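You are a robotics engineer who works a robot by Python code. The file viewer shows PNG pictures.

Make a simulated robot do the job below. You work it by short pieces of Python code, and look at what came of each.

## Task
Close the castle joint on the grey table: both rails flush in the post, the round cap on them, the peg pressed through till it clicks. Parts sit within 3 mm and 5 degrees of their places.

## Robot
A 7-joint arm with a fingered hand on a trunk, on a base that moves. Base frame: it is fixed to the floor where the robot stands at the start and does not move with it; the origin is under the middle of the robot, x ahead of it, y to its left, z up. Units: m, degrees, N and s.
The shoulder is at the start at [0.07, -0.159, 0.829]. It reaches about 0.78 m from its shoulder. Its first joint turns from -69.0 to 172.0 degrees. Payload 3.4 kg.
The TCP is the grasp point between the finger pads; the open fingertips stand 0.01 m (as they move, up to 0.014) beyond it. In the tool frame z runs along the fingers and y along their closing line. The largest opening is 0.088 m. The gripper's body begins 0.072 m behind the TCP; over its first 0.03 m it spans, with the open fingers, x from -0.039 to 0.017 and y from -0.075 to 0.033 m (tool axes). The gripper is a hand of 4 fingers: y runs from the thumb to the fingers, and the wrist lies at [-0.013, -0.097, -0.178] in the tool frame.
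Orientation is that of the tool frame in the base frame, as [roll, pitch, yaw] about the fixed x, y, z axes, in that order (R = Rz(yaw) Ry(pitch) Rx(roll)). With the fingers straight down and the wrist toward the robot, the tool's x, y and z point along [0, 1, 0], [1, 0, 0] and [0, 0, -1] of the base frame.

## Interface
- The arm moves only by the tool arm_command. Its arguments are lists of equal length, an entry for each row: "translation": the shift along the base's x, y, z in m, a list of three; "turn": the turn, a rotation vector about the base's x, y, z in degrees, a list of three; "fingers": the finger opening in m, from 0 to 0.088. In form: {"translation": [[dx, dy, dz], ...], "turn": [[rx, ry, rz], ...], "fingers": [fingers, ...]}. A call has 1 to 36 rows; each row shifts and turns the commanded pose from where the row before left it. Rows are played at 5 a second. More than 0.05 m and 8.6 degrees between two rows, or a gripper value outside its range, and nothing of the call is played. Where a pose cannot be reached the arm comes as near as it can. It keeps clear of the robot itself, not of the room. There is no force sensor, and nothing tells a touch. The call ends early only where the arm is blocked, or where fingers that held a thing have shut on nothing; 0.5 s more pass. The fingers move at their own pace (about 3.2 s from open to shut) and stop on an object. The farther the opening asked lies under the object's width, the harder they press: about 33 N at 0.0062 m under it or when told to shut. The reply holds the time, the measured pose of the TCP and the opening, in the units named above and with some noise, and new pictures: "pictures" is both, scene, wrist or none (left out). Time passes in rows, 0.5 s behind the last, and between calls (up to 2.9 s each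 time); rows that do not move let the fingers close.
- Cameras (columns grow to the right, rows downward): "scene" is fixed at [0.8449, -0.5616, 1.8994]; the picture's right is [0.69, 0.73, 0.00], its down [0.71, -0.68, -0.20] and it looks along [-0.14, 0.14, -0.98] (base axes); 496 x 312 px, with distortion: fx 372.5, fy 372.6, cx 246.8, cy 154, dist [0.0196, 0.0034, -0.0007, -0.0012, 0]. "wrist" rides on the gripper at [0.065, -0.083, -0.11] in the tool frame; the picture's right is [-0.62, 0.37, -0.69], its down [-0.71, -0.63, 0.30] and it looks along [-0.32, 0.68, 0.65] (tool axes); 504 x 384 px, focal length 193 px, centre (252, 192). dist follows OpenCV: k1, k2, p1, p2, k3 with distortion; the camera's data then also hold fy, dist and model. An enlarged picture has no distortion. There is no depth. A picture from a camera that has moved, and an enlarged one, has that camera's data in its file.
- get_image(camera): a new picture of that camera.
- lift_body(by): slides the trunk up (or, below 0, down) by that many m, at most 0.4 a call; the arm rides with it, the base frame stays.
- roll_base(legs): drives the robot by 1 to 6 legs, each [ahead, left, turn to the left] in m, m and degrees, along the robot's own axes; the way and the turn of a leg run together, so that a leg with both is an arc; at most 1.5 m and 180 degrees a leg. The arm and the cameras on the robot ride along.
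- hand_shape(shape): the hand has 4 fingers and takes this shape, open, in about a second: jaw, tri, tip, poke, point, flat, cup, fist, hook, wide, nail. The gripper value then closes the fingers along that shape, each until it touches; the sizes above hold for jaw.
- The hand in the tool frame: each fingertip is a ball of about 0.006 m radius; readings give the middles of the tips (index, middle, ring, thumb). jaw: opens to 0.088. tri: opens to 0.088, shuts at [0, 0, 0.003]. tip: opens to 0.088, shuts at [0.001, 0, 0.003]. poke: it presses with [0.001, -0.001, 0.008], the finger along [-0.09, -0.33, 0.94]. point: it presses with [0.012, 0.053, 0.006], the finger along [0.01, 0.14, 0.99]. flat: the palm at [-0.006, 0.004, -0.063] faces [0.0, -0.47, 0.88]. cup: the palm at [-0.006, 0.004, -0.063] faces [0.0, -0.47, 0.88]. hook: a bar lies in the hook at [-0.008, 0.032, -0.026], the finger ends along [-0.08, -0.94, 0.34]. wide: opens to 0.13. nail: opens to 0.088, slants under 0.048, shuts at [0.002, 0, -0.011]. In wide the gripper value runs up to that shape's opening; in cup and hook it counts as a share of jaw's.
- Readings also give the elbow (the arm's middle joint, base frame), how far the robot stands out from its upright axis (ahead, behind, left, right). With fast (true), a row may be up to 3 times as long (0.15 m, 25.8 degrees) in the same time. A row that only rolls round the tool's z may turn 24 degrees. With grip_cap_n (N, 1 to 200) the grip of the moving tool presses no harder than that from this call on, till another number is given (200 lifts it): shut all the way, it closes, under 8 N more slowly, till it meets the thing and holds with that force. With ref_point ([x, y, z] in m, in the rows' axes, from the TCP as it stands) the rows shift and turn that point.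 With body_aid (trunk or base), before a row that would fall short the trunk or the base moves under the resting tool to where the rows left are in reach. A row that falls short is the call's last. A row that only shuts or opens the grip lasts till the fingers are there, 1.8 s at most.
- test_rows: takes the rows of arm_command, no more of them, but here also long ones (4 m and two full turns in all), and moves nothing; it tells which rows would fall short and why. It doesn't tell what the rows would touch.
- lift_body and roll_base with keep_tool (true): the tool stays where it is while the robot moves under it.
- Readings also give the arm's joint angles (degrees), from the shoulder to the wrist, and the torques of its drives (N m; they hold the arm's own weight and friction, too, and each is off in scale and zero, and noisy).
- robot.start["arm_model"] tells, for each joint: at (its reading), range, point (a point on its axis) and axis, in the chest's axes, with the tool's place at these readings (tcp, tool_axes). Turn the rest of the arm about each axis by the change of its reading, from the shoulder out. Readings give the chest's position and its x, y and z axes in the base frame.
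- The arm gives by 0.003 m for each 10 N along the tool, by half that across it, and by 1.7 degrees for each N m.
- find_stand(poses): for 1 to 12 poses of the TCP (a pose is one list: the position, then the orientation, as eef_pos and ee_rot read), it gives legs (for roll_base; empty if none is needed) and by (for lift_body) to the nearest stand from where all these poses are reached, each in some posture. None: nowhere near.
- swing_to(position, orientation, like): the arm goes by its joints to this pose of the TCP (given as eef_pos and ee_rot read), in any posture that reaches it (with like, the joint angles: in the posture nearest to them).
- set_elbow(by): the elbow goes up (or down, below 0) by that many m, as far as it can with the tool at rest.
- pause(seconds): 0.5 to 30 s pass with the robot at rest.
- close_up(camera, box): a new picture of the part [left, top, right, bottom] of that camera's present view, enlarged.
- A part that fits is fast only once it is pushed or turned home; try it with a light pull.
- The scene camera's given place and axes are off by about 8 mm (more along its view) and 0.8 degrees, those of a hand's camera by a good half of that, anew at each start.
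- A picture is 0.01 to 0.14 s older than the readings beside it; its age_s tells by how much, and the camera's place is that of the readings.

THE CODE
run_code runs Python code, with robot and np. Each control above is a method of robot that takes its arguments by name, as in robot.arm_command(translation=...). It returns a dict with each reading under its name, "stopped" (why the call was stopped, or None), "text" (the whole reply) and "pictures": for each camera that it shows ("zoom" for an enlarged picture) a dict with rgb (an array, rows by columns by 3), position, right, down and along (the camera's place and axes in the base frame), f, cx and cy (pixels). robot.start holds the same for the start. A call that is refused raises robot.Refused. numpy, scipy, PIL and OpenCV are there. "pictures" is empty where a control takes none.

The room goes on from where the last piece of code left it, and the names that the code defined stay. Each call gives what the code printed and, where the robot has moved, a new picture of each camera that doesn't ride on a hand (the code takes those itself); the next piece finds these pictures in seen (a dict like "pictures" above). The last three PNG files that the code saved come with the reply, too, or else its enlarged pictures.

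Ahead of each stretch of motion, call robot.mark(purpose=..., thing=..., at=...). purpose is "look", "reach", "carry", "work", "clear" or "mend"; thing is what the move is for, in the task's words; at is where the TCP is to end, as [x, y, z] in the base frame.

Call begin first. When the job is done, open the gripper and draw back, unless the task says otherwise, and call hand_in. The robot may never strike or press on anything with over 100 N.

Request:
begin()

```text
The code runs in /workdir/runs/start0.
time_s: 0.0
eef_pos: [0.481, -0.2661, 1.1134]
ee_rot: [180.0, 0.0, 90.0]
opening: 0.0876
shape: jaw
fingertips: [[0.0053, 0.0485, 0.0023], [-0.0089, 0.0501, 0.0034], [-0.023, 0.0506, 0.0], [0.0003, -0.0498, 0.001]]
joint angles: [157.2, 6.1, -28.9, 24.6, 21.9, -97.3, -17.4]
joint torques: [7.29, -1.62, -0.08, -3.54, 0.13, 0.42, 0.11]
elbow: [0.1991, -0.202, 1.0732]
trunk travel left (down, up): [-0.452, 0.388]
robot x, y, heading: [0.0014, -0.0036, 0.1]
stands out: [0.544, 0.253, 0.265, 0.324]
chest position: [0.0004, -0.0004, 0.8291]
chest axes: [[1.0, 0.0, -0.0004], [0.0, 1.0, 0.0011], [0.0004, -0.0011, 1.0]]
at 0 s; pictures: scene
```

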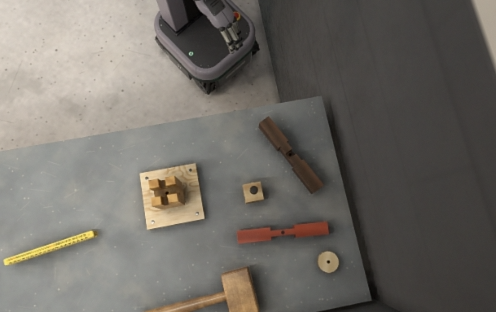

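```python
import pprint
s=robot.start
for k,v in s.items():
    if k!='pictures': print(k, v)
for k,v in s['pictures'].items():
    print(k,{a:b for a,b in v.items() if a!='rgb'})
from PIL import Image
im=robot.get_image(camera='wrist')
print(im['text'])
p=im['pictures']['wrist']
print({a:b for a,b in p.items() if a!='rgb'})
Image.fromarray(p['rgb']).resize((1008,768),Image.LANCZOS).save('w.png')
Image.fromarray(s['pictures']['scene']['rgb']).resize((1488,936),Image.LANCZOS).save('s.png')
```

```text
stopped None
text time_s: 0.0
eef_pos: [0.481, -0.2661, 1.1134]
ee_rot: [180.0, 0.0, 90.0]
opening: 0.0876
shape: jaw
fingertips: [[0.0053, 0.0485, 0.0023], [-0.0089, 0.0501, 0.0034], [-0.023, 0.0506, 0.0], [0.0003, -0.0498, 0.001]]
joint angles: [157.2, 6.1, -28.9, 24.6, 21.9, -97.3, -17.4]
joint torques: [7.29, -1.62, -0.08, -3.54, 0.13, 0.42, 0.11]
elbow: [0.1991, -0.202, 1.0732]
trunk travel left (down, up): [-0.452, 0.388]
robot x, y, heading: [0.0014, -0.0036, 0.1]
stands out: [0.544, 0.253, 0.265, 0.324]
chest position: [0.0004, -0.0004, 0.8291]
chest axes: [[1.0, 0.0, -0.0004], [0.0, 1.0, 0.0011], [0.0004, -0.0011, 1.0]]
time_s 0.0
eef_pos [0.481, -0.2661, 1.1134]
ee_rot [180.0, 0.0, 90.0]
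opening 0.0876
shape jaw
fingertips [[0.0053, 0.0485, 0.0023], [-0.0089, 0.0501, 0.0034], [-0.023, 0.0506, 0.0], [0.0003, -0.0498, 0.001]]
joint angles [157.2, 6.1, -28.9, 24.6, 21.9, -97.3, -17.4]
joint torques [7.29, -1.62, -0.08, -3.54, 0.13, 0.42, 0.11]
elbow [0.1991, -0.202, 1.0732]
trunk travel left (down, up) [-0.452, 0.388]
robot x, y, heading [0.0014, -0.0036, 0.1]
stands out [0.544, 0.253, 0.265, 0.324]
chest position [0.0004, -0.0004, 0.8291]
chest axes [[1.0, 0.0, -0.0004], [0.0, 1.0, 0.0011], [0.0004, -0.0011, 1.0]]
arm_model {'at': [157.18, 6.11, -28.91, 24.64, 21.94, -97.33, -17.41], 'range': [[-66.0, 170.0], [-23.0, 147.0], [-147.0, 147.0], [2.0, 144.0], [-164.0, 164.0], [-115.0, 115.0], [-172.0, 172.0]], 'point': [[0.0697, -0.0912, 0.0004], [0.0697, -0.1578, 0.0005], [0.102, -0.1667, 0.0774], [0.1999, -0.2011, 0.2459], [0.2475, -0.2175, 0.3297], [0.3824, -0.2764, 0.4633], [0.4155, -0.2765, 0.4194]], 'axis': [[0.0, -1.0, 0.0011], [0.9219, -0.0004, -0.3875], [0.3853, -0.1053, 0.9167], [0.4818, 0.8703, -0.1025], [0.6784, -0.2964, 0.6723], [-0.2396, -0.9543, -0.1789], [0.6024, -0.0016, -0.7982]], 'slides': [False, False, False, False, False, False, False], 'tcp': [0.4794, -0.2642, 0.2856], 'tool_axes': [[0.0008, 1.0, -0.0014], [1.0, -0.0008, 0.0007], [0.0007, -0.0014, -1.0]]}
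scene {'position': array([ 0.8449, -0.5616,  1.8994]), 'right': array([0.6887, 0.7251, 0.    ]), 'down': array([ 0.7106, -0.675 , -0.1987]), 'along': array([-0.1441,  0.1369, -0.9801]), 'f': 372.5, 'cx': 246.8, 'cy': 154.0, 'fy': 372.6, 'dist': array([ 0.0196,  0.0034, -0.0007, -0.0012,  0.    ]), 'model': 'radial', 'age_s': 0.04}
wrist {'position': array([ 0.3973, -0.2026,  1.2221]), 'right': array([ 0.3679, -0.6204,  0.6926]), 'down': array([-0.6313, -0.7136, -0.3039]), 'along': array([ 0.6828, -0.3254, -0.6542]), 'f': 193.2, 'cx': 252.0, 'cy': 192.0, 'age_s': 0.017}
taken
{'position': array([ 0.3973, -0.2026,  1.2221]), 'right': array([ 0.3679, -0.6204,  0.6926]), 'down': array([-0.6313, -0.7136, -0.3039]), 'along': array([ 0.6828, -0.3254, -0.6542]), 'f': 193.2, 'cx': 252.0, 'cy': 192.0, 'age_s': 0.017}
at 0 s; pictures: w.png, s.png
```

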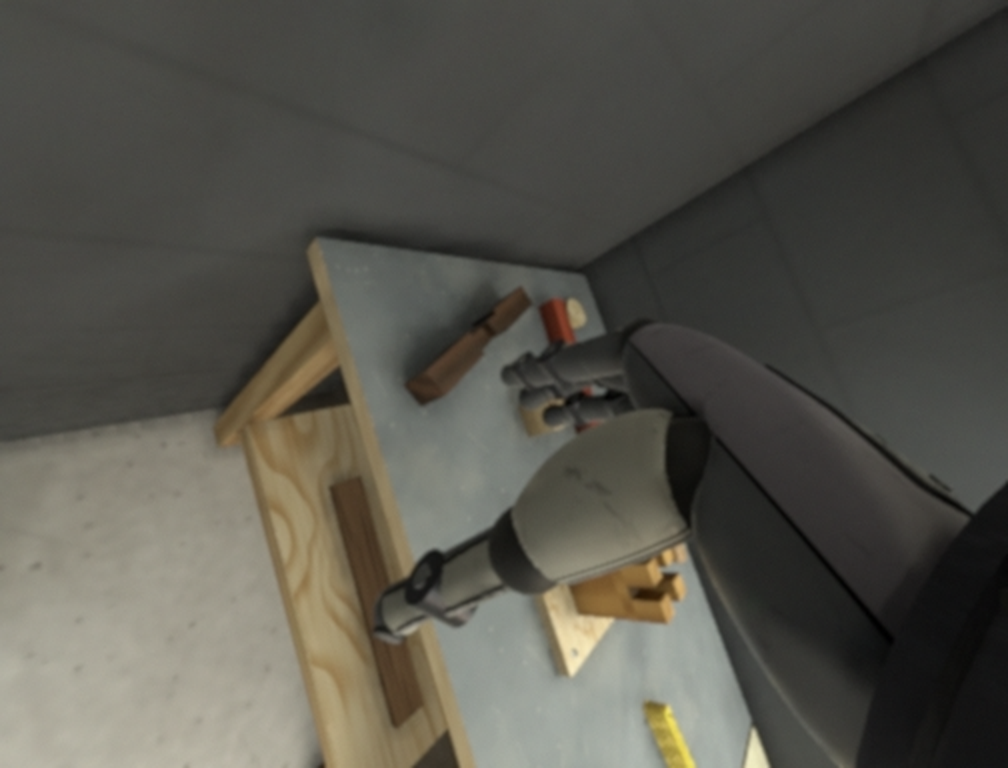

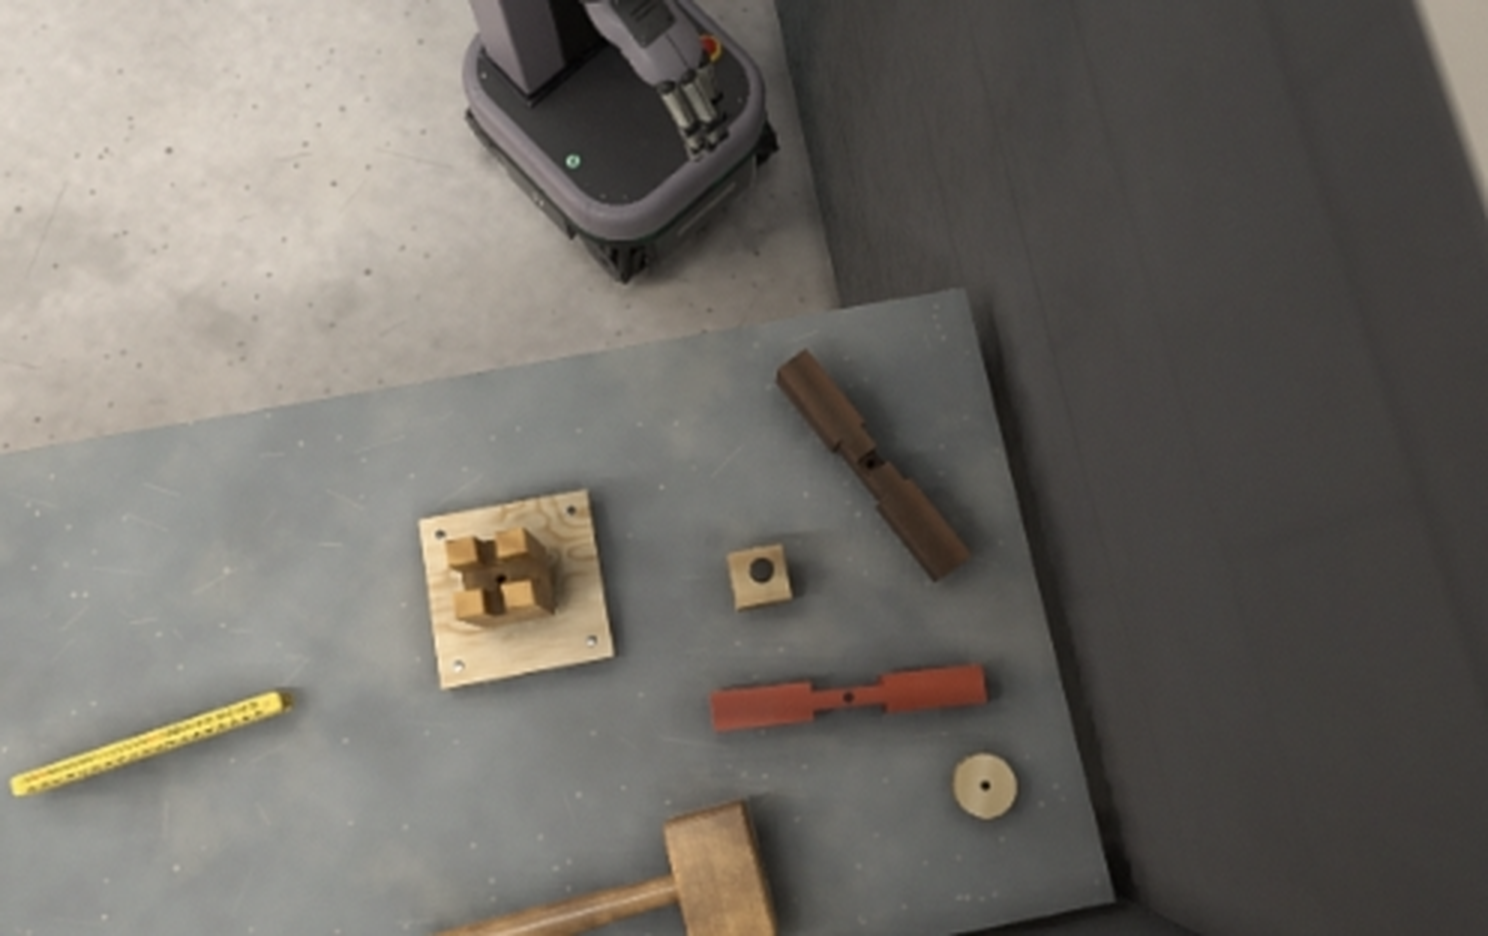

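```python
def cu(cam,box,name,scale=None):
    r=robot.close_up(camera=cam,box=box)
    p=r['pictures']['zoom']
    im=Image.fromarray(p['rgb'])
    if scale: im=im.resize((im.width*scale,im.height*scale),Image.BICUBIC)
    im.save(name+'.png')
    print(name,p['rgb'].shape,{a:b for a,b in p.items() if a!='rgb'})
    return p
Z={}
Z['post']=cu('scene',[130,158,213,235],'post',2)
Z['dark']=cu('scene',[250,112,333,197],'dark',2)
Z['red']=cu('scene',[230,205,345,280],'red',2)
```

```text
post (312, 496, 3) {'position': array([ 0.8449, -0.5616,  1.8994]), 'right': array([0.6887, 0.7251, 0.    ]), 'down': array([ 0.7106, -0.675 , -0.1987]), 'along': array([-0.1441,  0.1369, -0.9801]), 'f': 1509.4, 'cx': 552.1, 'cy': -16.2, 'age_s': 0.04}
dark (312, 496, 3) {'position': array([ 0.8449, -0.5616,  1.8994]), 'right': array([0.6887, 0.7251, 0.    ]), 'down': array([ 0.7106, -0.675 , -0.1987]), 'along': array([-0.1441,  0.1369, -0.9801]), 'f': 1366.5, 'cx': 84.1, 'cy': 153.9, 'age_s': 0.04}
red (312, 496, 3) {'position': array([ 0.8449, -0.5616,  1.8994]), 'right': array([0.6887, 0.7251, 0.    ]), 'down': array([ 0.7106, -0.675 , -0.1987]), 'along': array([-0.1441,  0.1369, -0.9801]), 'f': 1552.0, 'cx': 78.4, 'cy': -212.6, 'age_s': 0.04}
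at 0 s; pictures: post.png, dark.png, red.png
```

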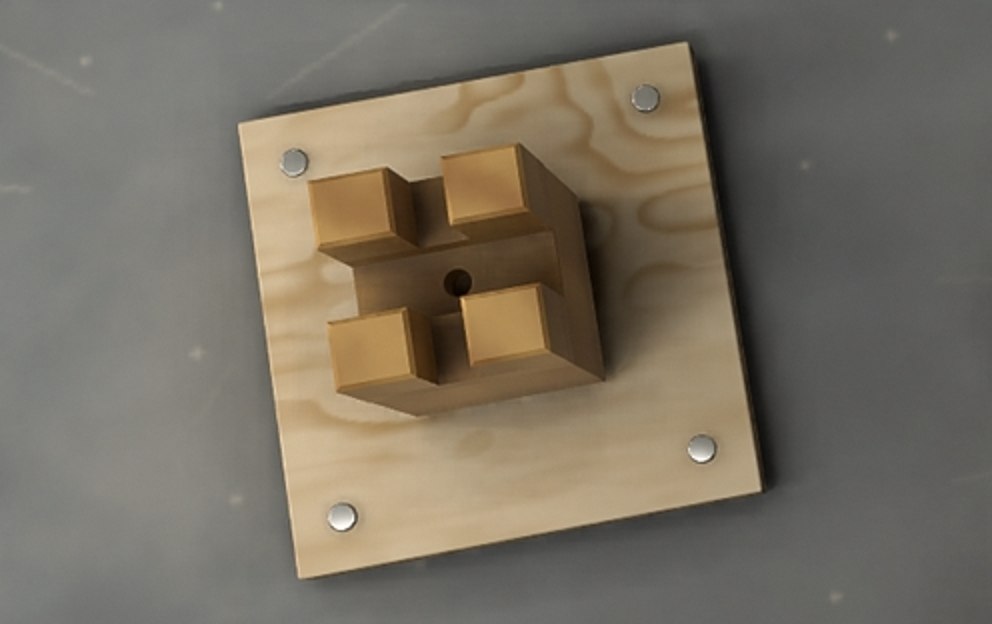

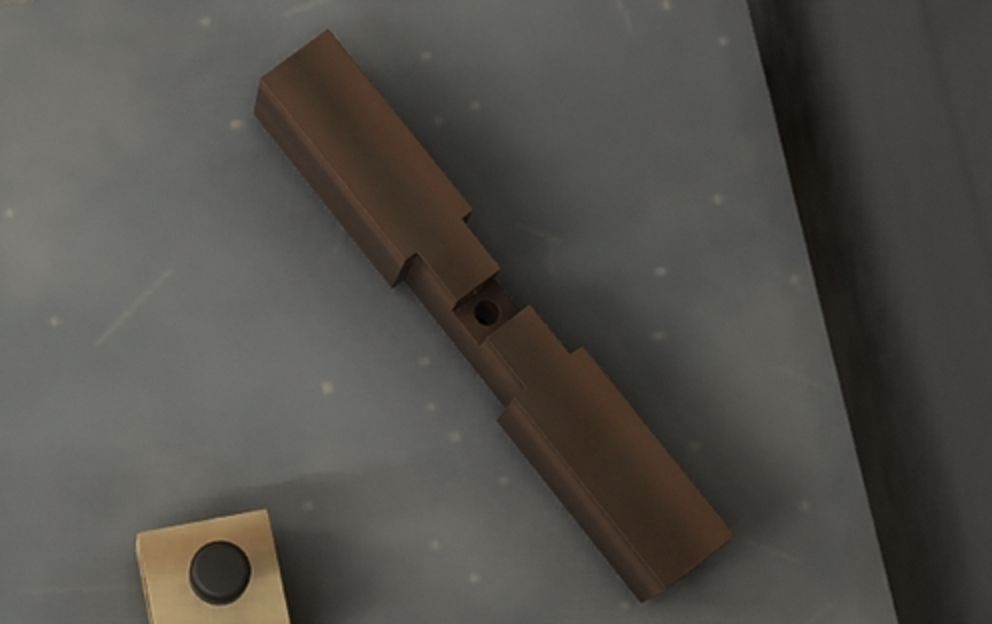

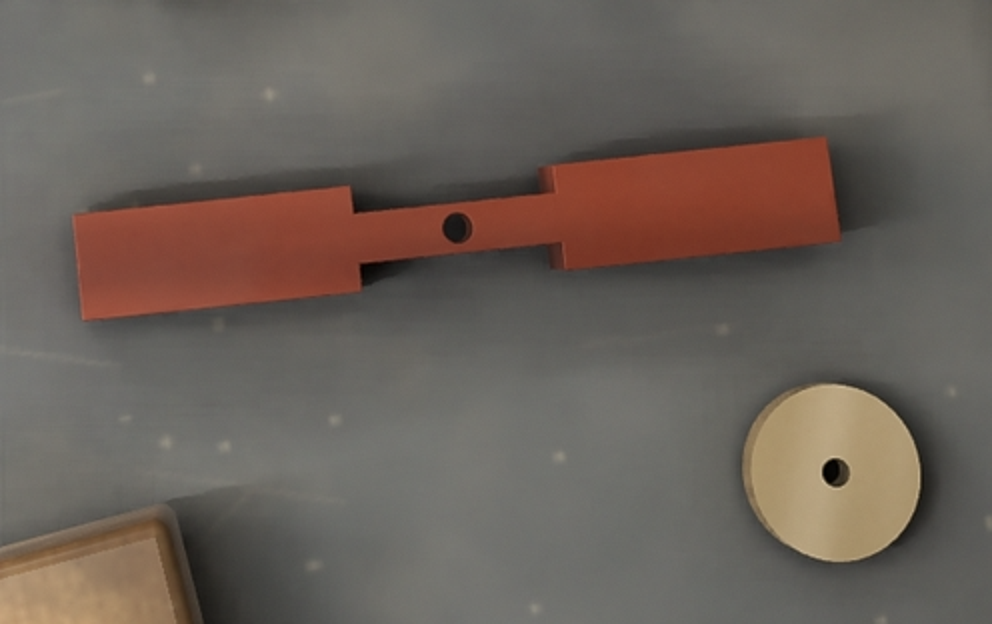

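```python
Z['post6']=cu('scene',[126,167,208,218],'post6',3)
Z['wpost']=cu('wrist',[255,255,365,345],'wpost',2)
Z['wdark']=cu('wrist',[195,135,305,220],'wdark',2)
```

```text
post6 (312, 496, 3) {'position': array([ 0.8449, -0.5616,  1.8994]), 'right': array([0.6887, 0.7251, 0.    ]), 'down': array([ 0.7106, -0.675 , -0.1987]), 'along': array([-0.1441,  0.1369, -0.9801]), 'f': 2261.7, 'cx': 731.1, 'cy': -77.8, 'age_s': 0.04}
wpost (384, 504, 3) {'position': array([ 0.3973, -0.2026,  1.2221]), 'right': array([ 0.3679, -0.6204,  0.6926]), 'down': array([-0.6313, -0.7136, -0.3039]), 'along': array([ 0.6828, -0.3254, -0.6542]), 'f': 824.5, 'cx': 4.5, 'cy': -268.8, 'age_s': 0.017}
wdark (384, 504, 3) {'position': array([ 0.3973, -0.2026,  1.2221]), 'right': array([ 0.3679, -0.6204,  0.6926]), 'down': array([-0.6313, -0.7136, -0.3039]), 'along': array([ 0.6828, -0.3254, -0.6542]), 'f': 873.0, 'cx': 261.0, 'cy': 257.5, 'age_s': 0.017}
at 0 s; pictures: post6.png, wpost.png, wdark.png
```

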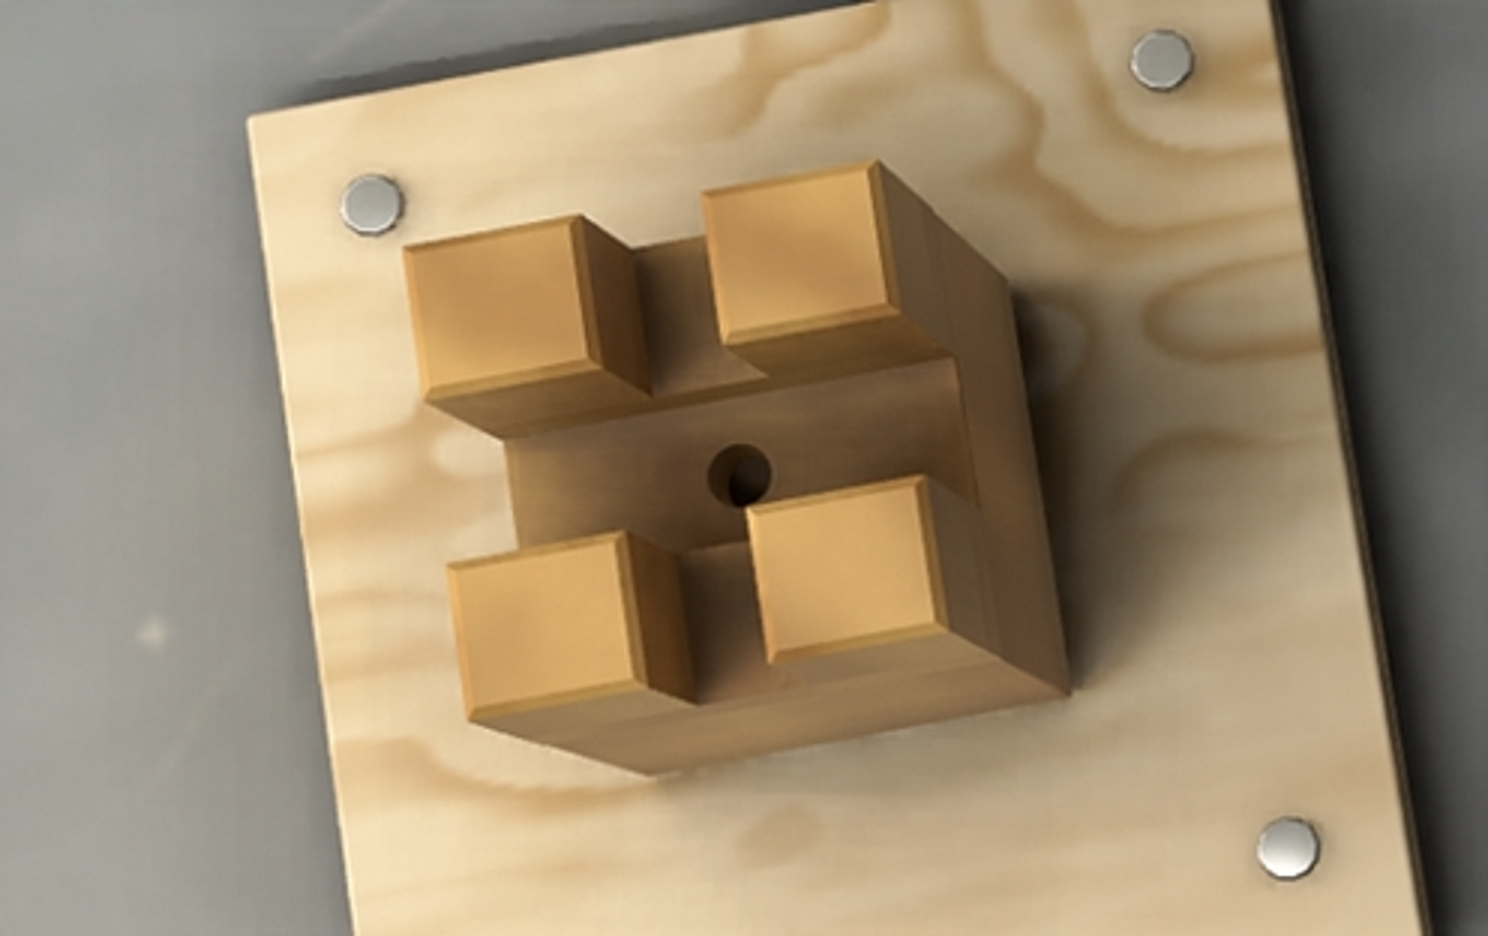

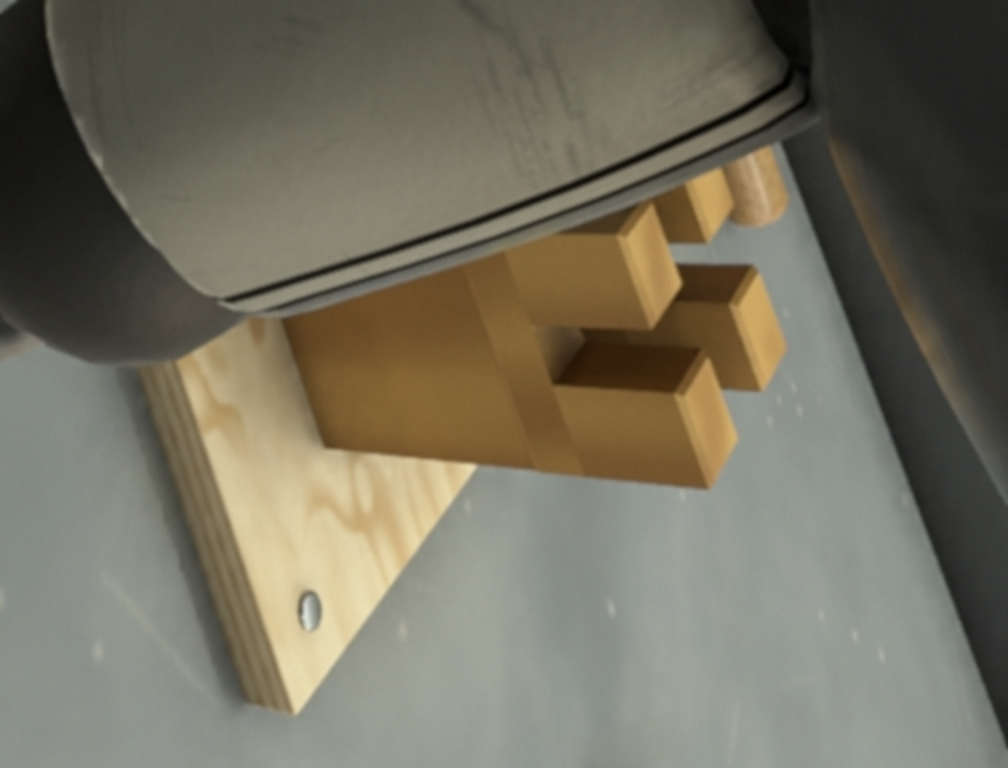

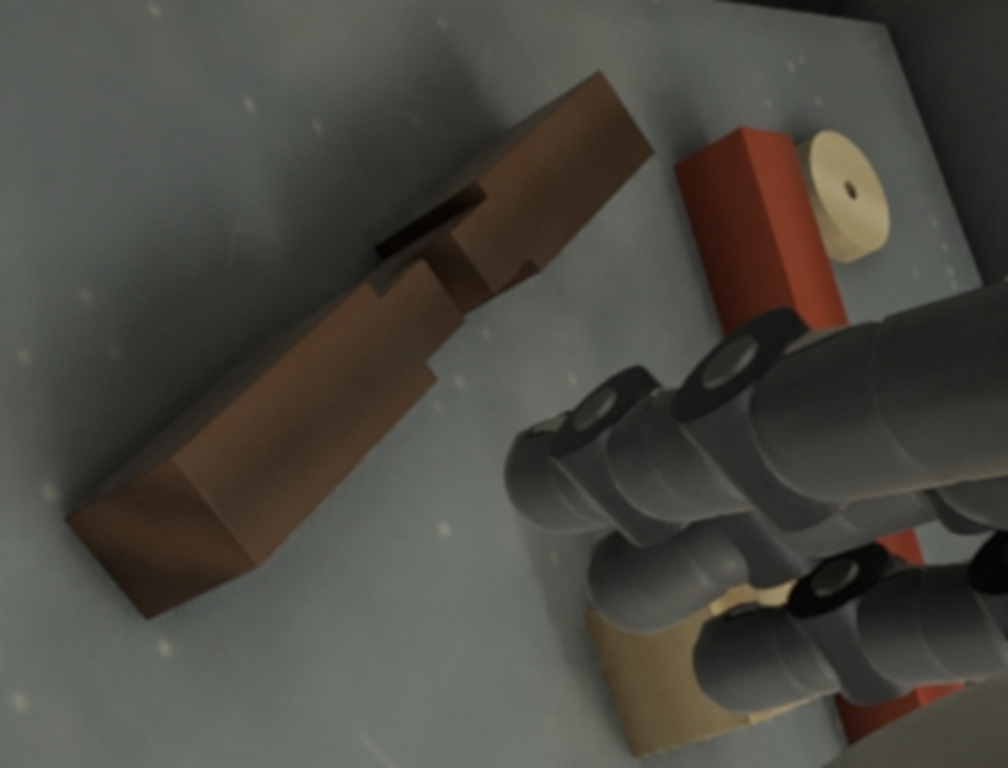

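```python
np.set_printoptions(precision=4,suppress=True,linewidth=150)
from scipy.spatial.transform import Rotation as Rot
import cv2
def ray(p,u,v,s=1):
    u=(u+0.5)/s-0.5; v=(v+0.5)/s-0.5
    if 'dist' in p and p.get('dist') is not None:
        K=np.array([[p['f'],0,p['cx']],[0,p['fy'],p['cy']],[0,0,1]])
        x,y=cv2.undistortPoints(np.array([[[u,v]]],float),K,np.array(p['dist'])).ravel()
    else:
        x=(u-p['cx'])/p['f']; y=(v-p['cy'])/p['f']
    d=np.array(p['along'])+x*np.array(p['right'])+y*np.array(p['down'])
    return np.array(p['position']),d/np.linalg.norm(d)
def tri(*rs):
    A=np.zeros((3,3));b=np.zeros(3)
    for o,d in rs:
        M=np.eye(3)-np.outer(d,d);A+=M;b+=M@o
    X=np.linalg.solve(A,b)
    return X,[round(float(np.linalg.norm(np.cross(X-o,d))),4) for o,d in rs]
def onz(r,z):
    o,d=r;return o+d*(z-o[2])/d[2]
pairs={'plate':(('wpost',297,714,2),('post',238,123,2)),
'screw':(('wpost',310,610,2),('post',293,161,2)),
'ptop':(('wpost',709,489,2),('post6',403,246,3)),
'd1':(('wdark',173,459,2),('dark',330,30,2)),
'd2':(('wdark',258,565,2),('dark',262,79,2)),
'd2b':(('wdark',148,619,2),('dark',254,113,2)),
'd3':(('wdark',600,70,2),('dark',732,536,2)),
'd4':(('wdark',654,151,2),('dark',664,589,2)),
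'cap':(('wdark',851,189,2),('red',835,472,2)),
'r1':(('wdark',743,127,2),('red',826,137,2)),
'r2':(('wdark',790,135,2),('red',840,240,2)),
}
for k,(a,b) in pairs.items():
    print(k,*tri(ray(Z[a[0]],*a[1:]),ray(Z[b[0]],*b[1:])))
Z['peg']=cu('scene',[212,165,294,216],'peg',2)
Z['hand']=cu('scene',[190,5,272,57],'hand',2)
Z['whand']=cu('wrist',[170,160,340,340],'whand',2)
```

```text
plate [ 0.5246 -0.6723  0.8552] [0.0019, 0.0019]
screw [ 0.549  -0.6666  0.8568] [0.0025, 0.0025]
ptop [ 0.5915 -0.6552  0.9819] [0.0013, 0.0013]
d1 [ 0.6633 -0.2888  0.8838] [0.0108, 0.0108]
d2 [ 0.6598 -0.3222  0.8837] [0.0104, 0.0104]
d2b [ 0.6589 -0.3227  0.834 ] [0.011, 0.011]
d3 [ 0.907  -0.3166  0.8929] [0.013, 0.013]
d4 [ 0.9037 -0.3494  0.8928] [0.0126, 0.0126]
cap [ 1.0619 -0.4506  0.8608] [0.0117, 0.0117]
r1 [ 0.9827 -0.3793  0.8813] [0.0117, 0.0117]
r2 [ 1.0086 -0.3994  0.8814] [0.0118, 0.0118]
peg (312, 496, 3) {'position': array([ 0.8449, -0.5616,  1.8994]), 'right': array([0.6887, 0.7251, 0.    ]), 'down': array([ 0.7106, -0.675 , -0.1987]), 'along': array([-0.1441,  0.1369, -0.9801]), 'f': 2255.1, 'cx': 210.3, 'cy': -65.0, 'age_s': 0.04}
hand (312, 496, 3) {'position': array([ 0.8449, -0.5616,  1.8994]), 'right': array([0.6887, 0.7251, 0.    ]), 'down': array([ 0.7106, -0.675 , -0.1987]), 'along': array([-0.1441,  0.1369, -0.9801]), 'f': 2247.4, 'cx': 342.7, 'cy': 895.0, 'age_s': 0.04}
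whand (384, 504, 3) {'position': array([ 0.3973, -0.2026,  1.2221]), 'right': array([ 0.3679, -0.6204,  0.6926]), 'down': array([-0.6313, -0.7136, -0.3039]), 'along': array([ 0.6828, -0.3254, -0.6542]), 'f': 412.2, 'cx': 245.6, 'cy': 68.3, 'age_s': 0.017}
at 0 s; pictures: peg.png, hand.png, whand.png
```

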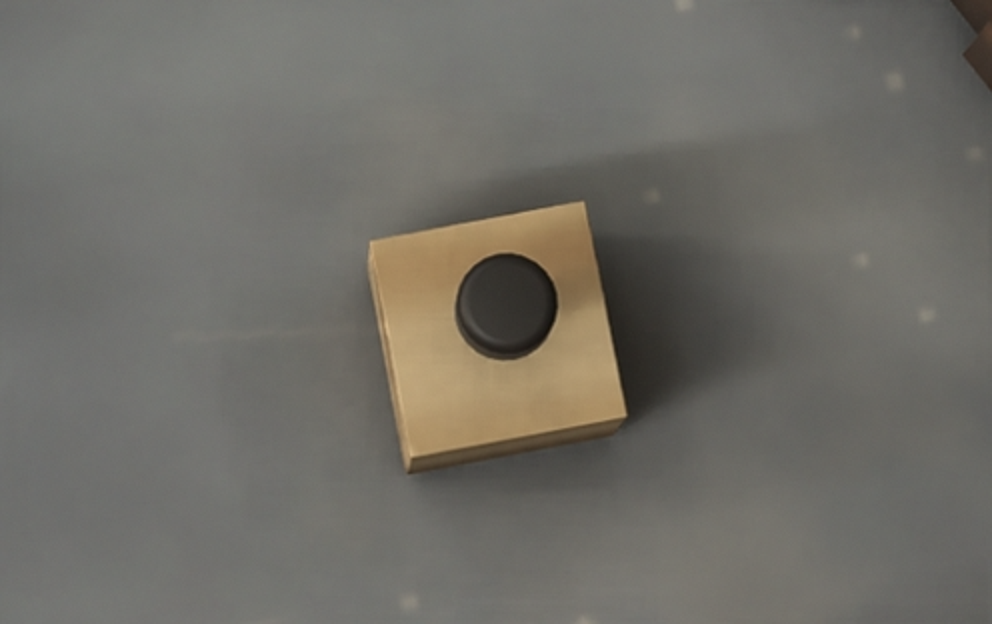

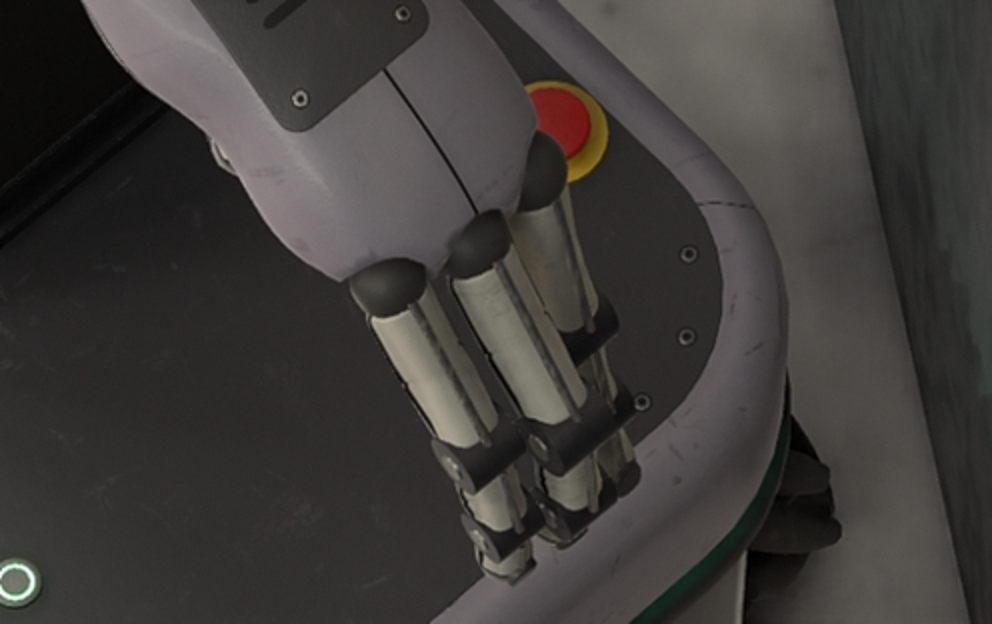

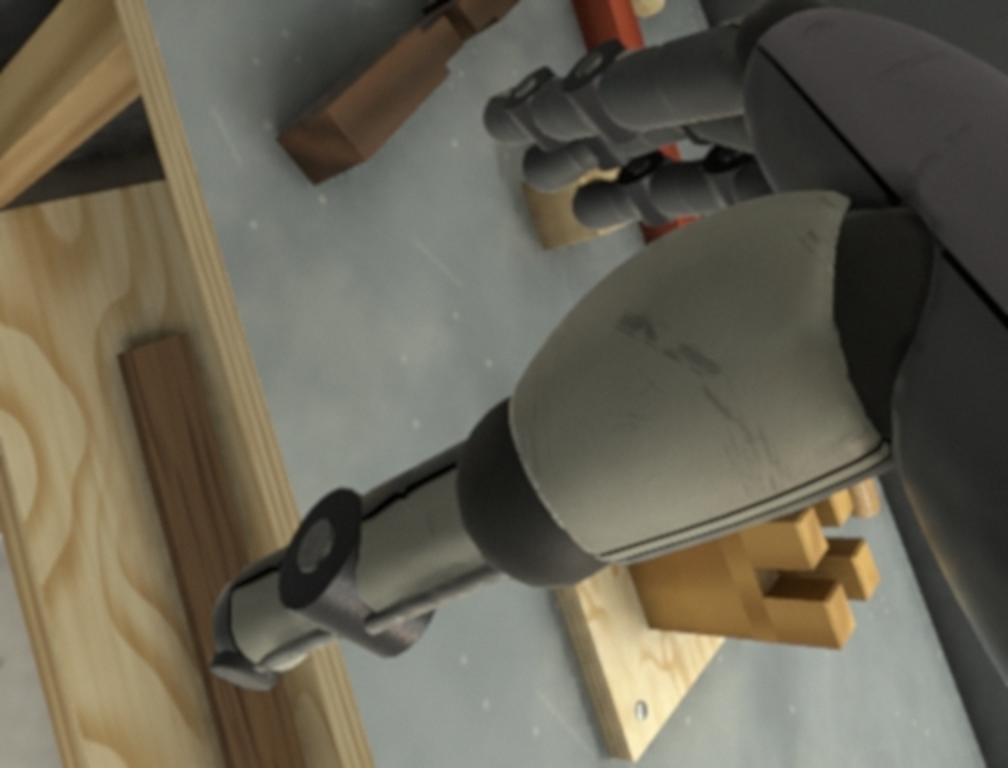

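```python
import pickle,time
S0=s['pictures']['scene']; W0=p
def zoom(cam,box):
    return robot.close_up(camera=cam,box=[int(b) for b in box])['pictures']['zoom']
def mosaic(cam,box,k=6,tw=None):
    # virtual pinhole picture from enlarged tiles
    W,H=(496,312) if cam=='scene' else (504,384)
    tw=int(round(W/k)); th=int(round(H/k))
    l,t,r,b=box
    nx=max(1,int(np.ceil((r-l-tw)/(tw*0.85)))+1); ny=max(1,int(np.ceil((b-t-th)/(th*0.85)))+1)
    tiles=[]
    for y in np.linspace(t,max(t,b-th),ny):
        for x in np.linspace(l,max(l,r-tw),nx):
            tiles.append(zoom(cam,[x,y,int(x)+tw,int(y)+th]))
    f=tiles[0]['f']
    x0=min(-q['cx']/q['f'] for q in tiles); x1=max((W-q['cx'])/q['f'] for q in tiles)
    y0=min(-q['cy']/q['f'] for q in tiles); y1=max((H-q['cy'])/q['f'] for q in tiles)
    cx=-x0*f; cy=-y0*f; w=int((x1-x0)*f); h=int((y1-y0)*f)
    acc=np.zeros((h,w,3),np.float32); ws=np.zeros((h,w),np.float32)
    wy=np.minimum(np.arange(H),np.arange(H)[::-1]); wx=np.minimum(np.arange(W),np.arange(W)[::-1])
    wt=(np.minimum(wy,40)[:,None]*np.minimum(wx,40)[None,:]).astype(np.float32)+1e-3
    for q in tiles:
        a=f/q['f']; M=np.array([[a,0,cx-a*q['cx']],[0,a,cy-a*q['cy']]])
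        I=cv2.warpAffine(q['rgb'].astype(np.float32),M,(w,h),flags=cv2.INTER_CUBIC,borderMode=cv2.BORDER_REPLICATE)
        ww=cv2.warpAffine(wt,M,(w,h))
        ov=(ww>50)&(ws>50)
        if ov.sum()>200:
            g=(acc[ov]/ws[ov][:,None]).mean(0)/I[ov].mean(0); I=I*g
        acc+=I*ww[...,None]; ws+=ww
    rgb=acc/np.maximum(ws,1e-6)[...,None]
    rgb=rgb*min(1.6,250/np.percentile(rgb,99.8))
    out={k_:np.array(tiles[0][k_]) for k_ in('position','right','down','along')}
    out.update(f=f,cx=cx,cy=cy,rgb=np.clip(rgb,0,255).astype(np.uint8),cam=cam,spread=np.ptp([q['position'] for q in tiles],axis=0))
    return out
t0=time.time()
M={}
M['s0']=mosaic('scene',[70,85,380,312])
M['w0']=mosaic('wrist',[150,110,385,384],k=5)
print(time.time()-t0)
for k in M: print(k,M[k]['rgb'].shape,M[k]['f'],M[k]['cx'],M[k]['cy'],M[k]['spread']); Image.fromarray(M[k]['rgb']).save(k+'.png')
for n,uv,z in [('tc',(321,96),0.84),('tl',(0,150),0.84),('tfar',(371,300),0.84),('wall',(258,0),0),('wall2',(279,102),0),('basec',(208,93),0.02),('basec',(258,48),0.02),('basec',(156,38),0.02)]:
    print(n,onz(ray(S0,*uv),z))
```

```text
20.4342999458313
s0 (1359, 1852, 3) 2233.4 1054.7470874871474 413.696622349982 [0. 0. 0.]
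w0 (1366, 1172, 3) 963.7 508.80000000000007 408.9 [0. 0. 0.]
tc [ 0.7138 -0.1306  0.84  ]
tl [ 0.1922 -0.9203  0.84  ]
tfar [ 1.2078 -0.447   0.84  ]
wall [-0.0343  0.3615  0.    ]
wall2 [0.4786 0.0242 0.    ]
basec [ 0.1867 -0.2208  0.02  ]
basec [0.1835 0.1512 0.02  ]
basec [-0.2424 -0.2133  0.02  ]
at 0 s; pictures: s0.png, w0.png
```

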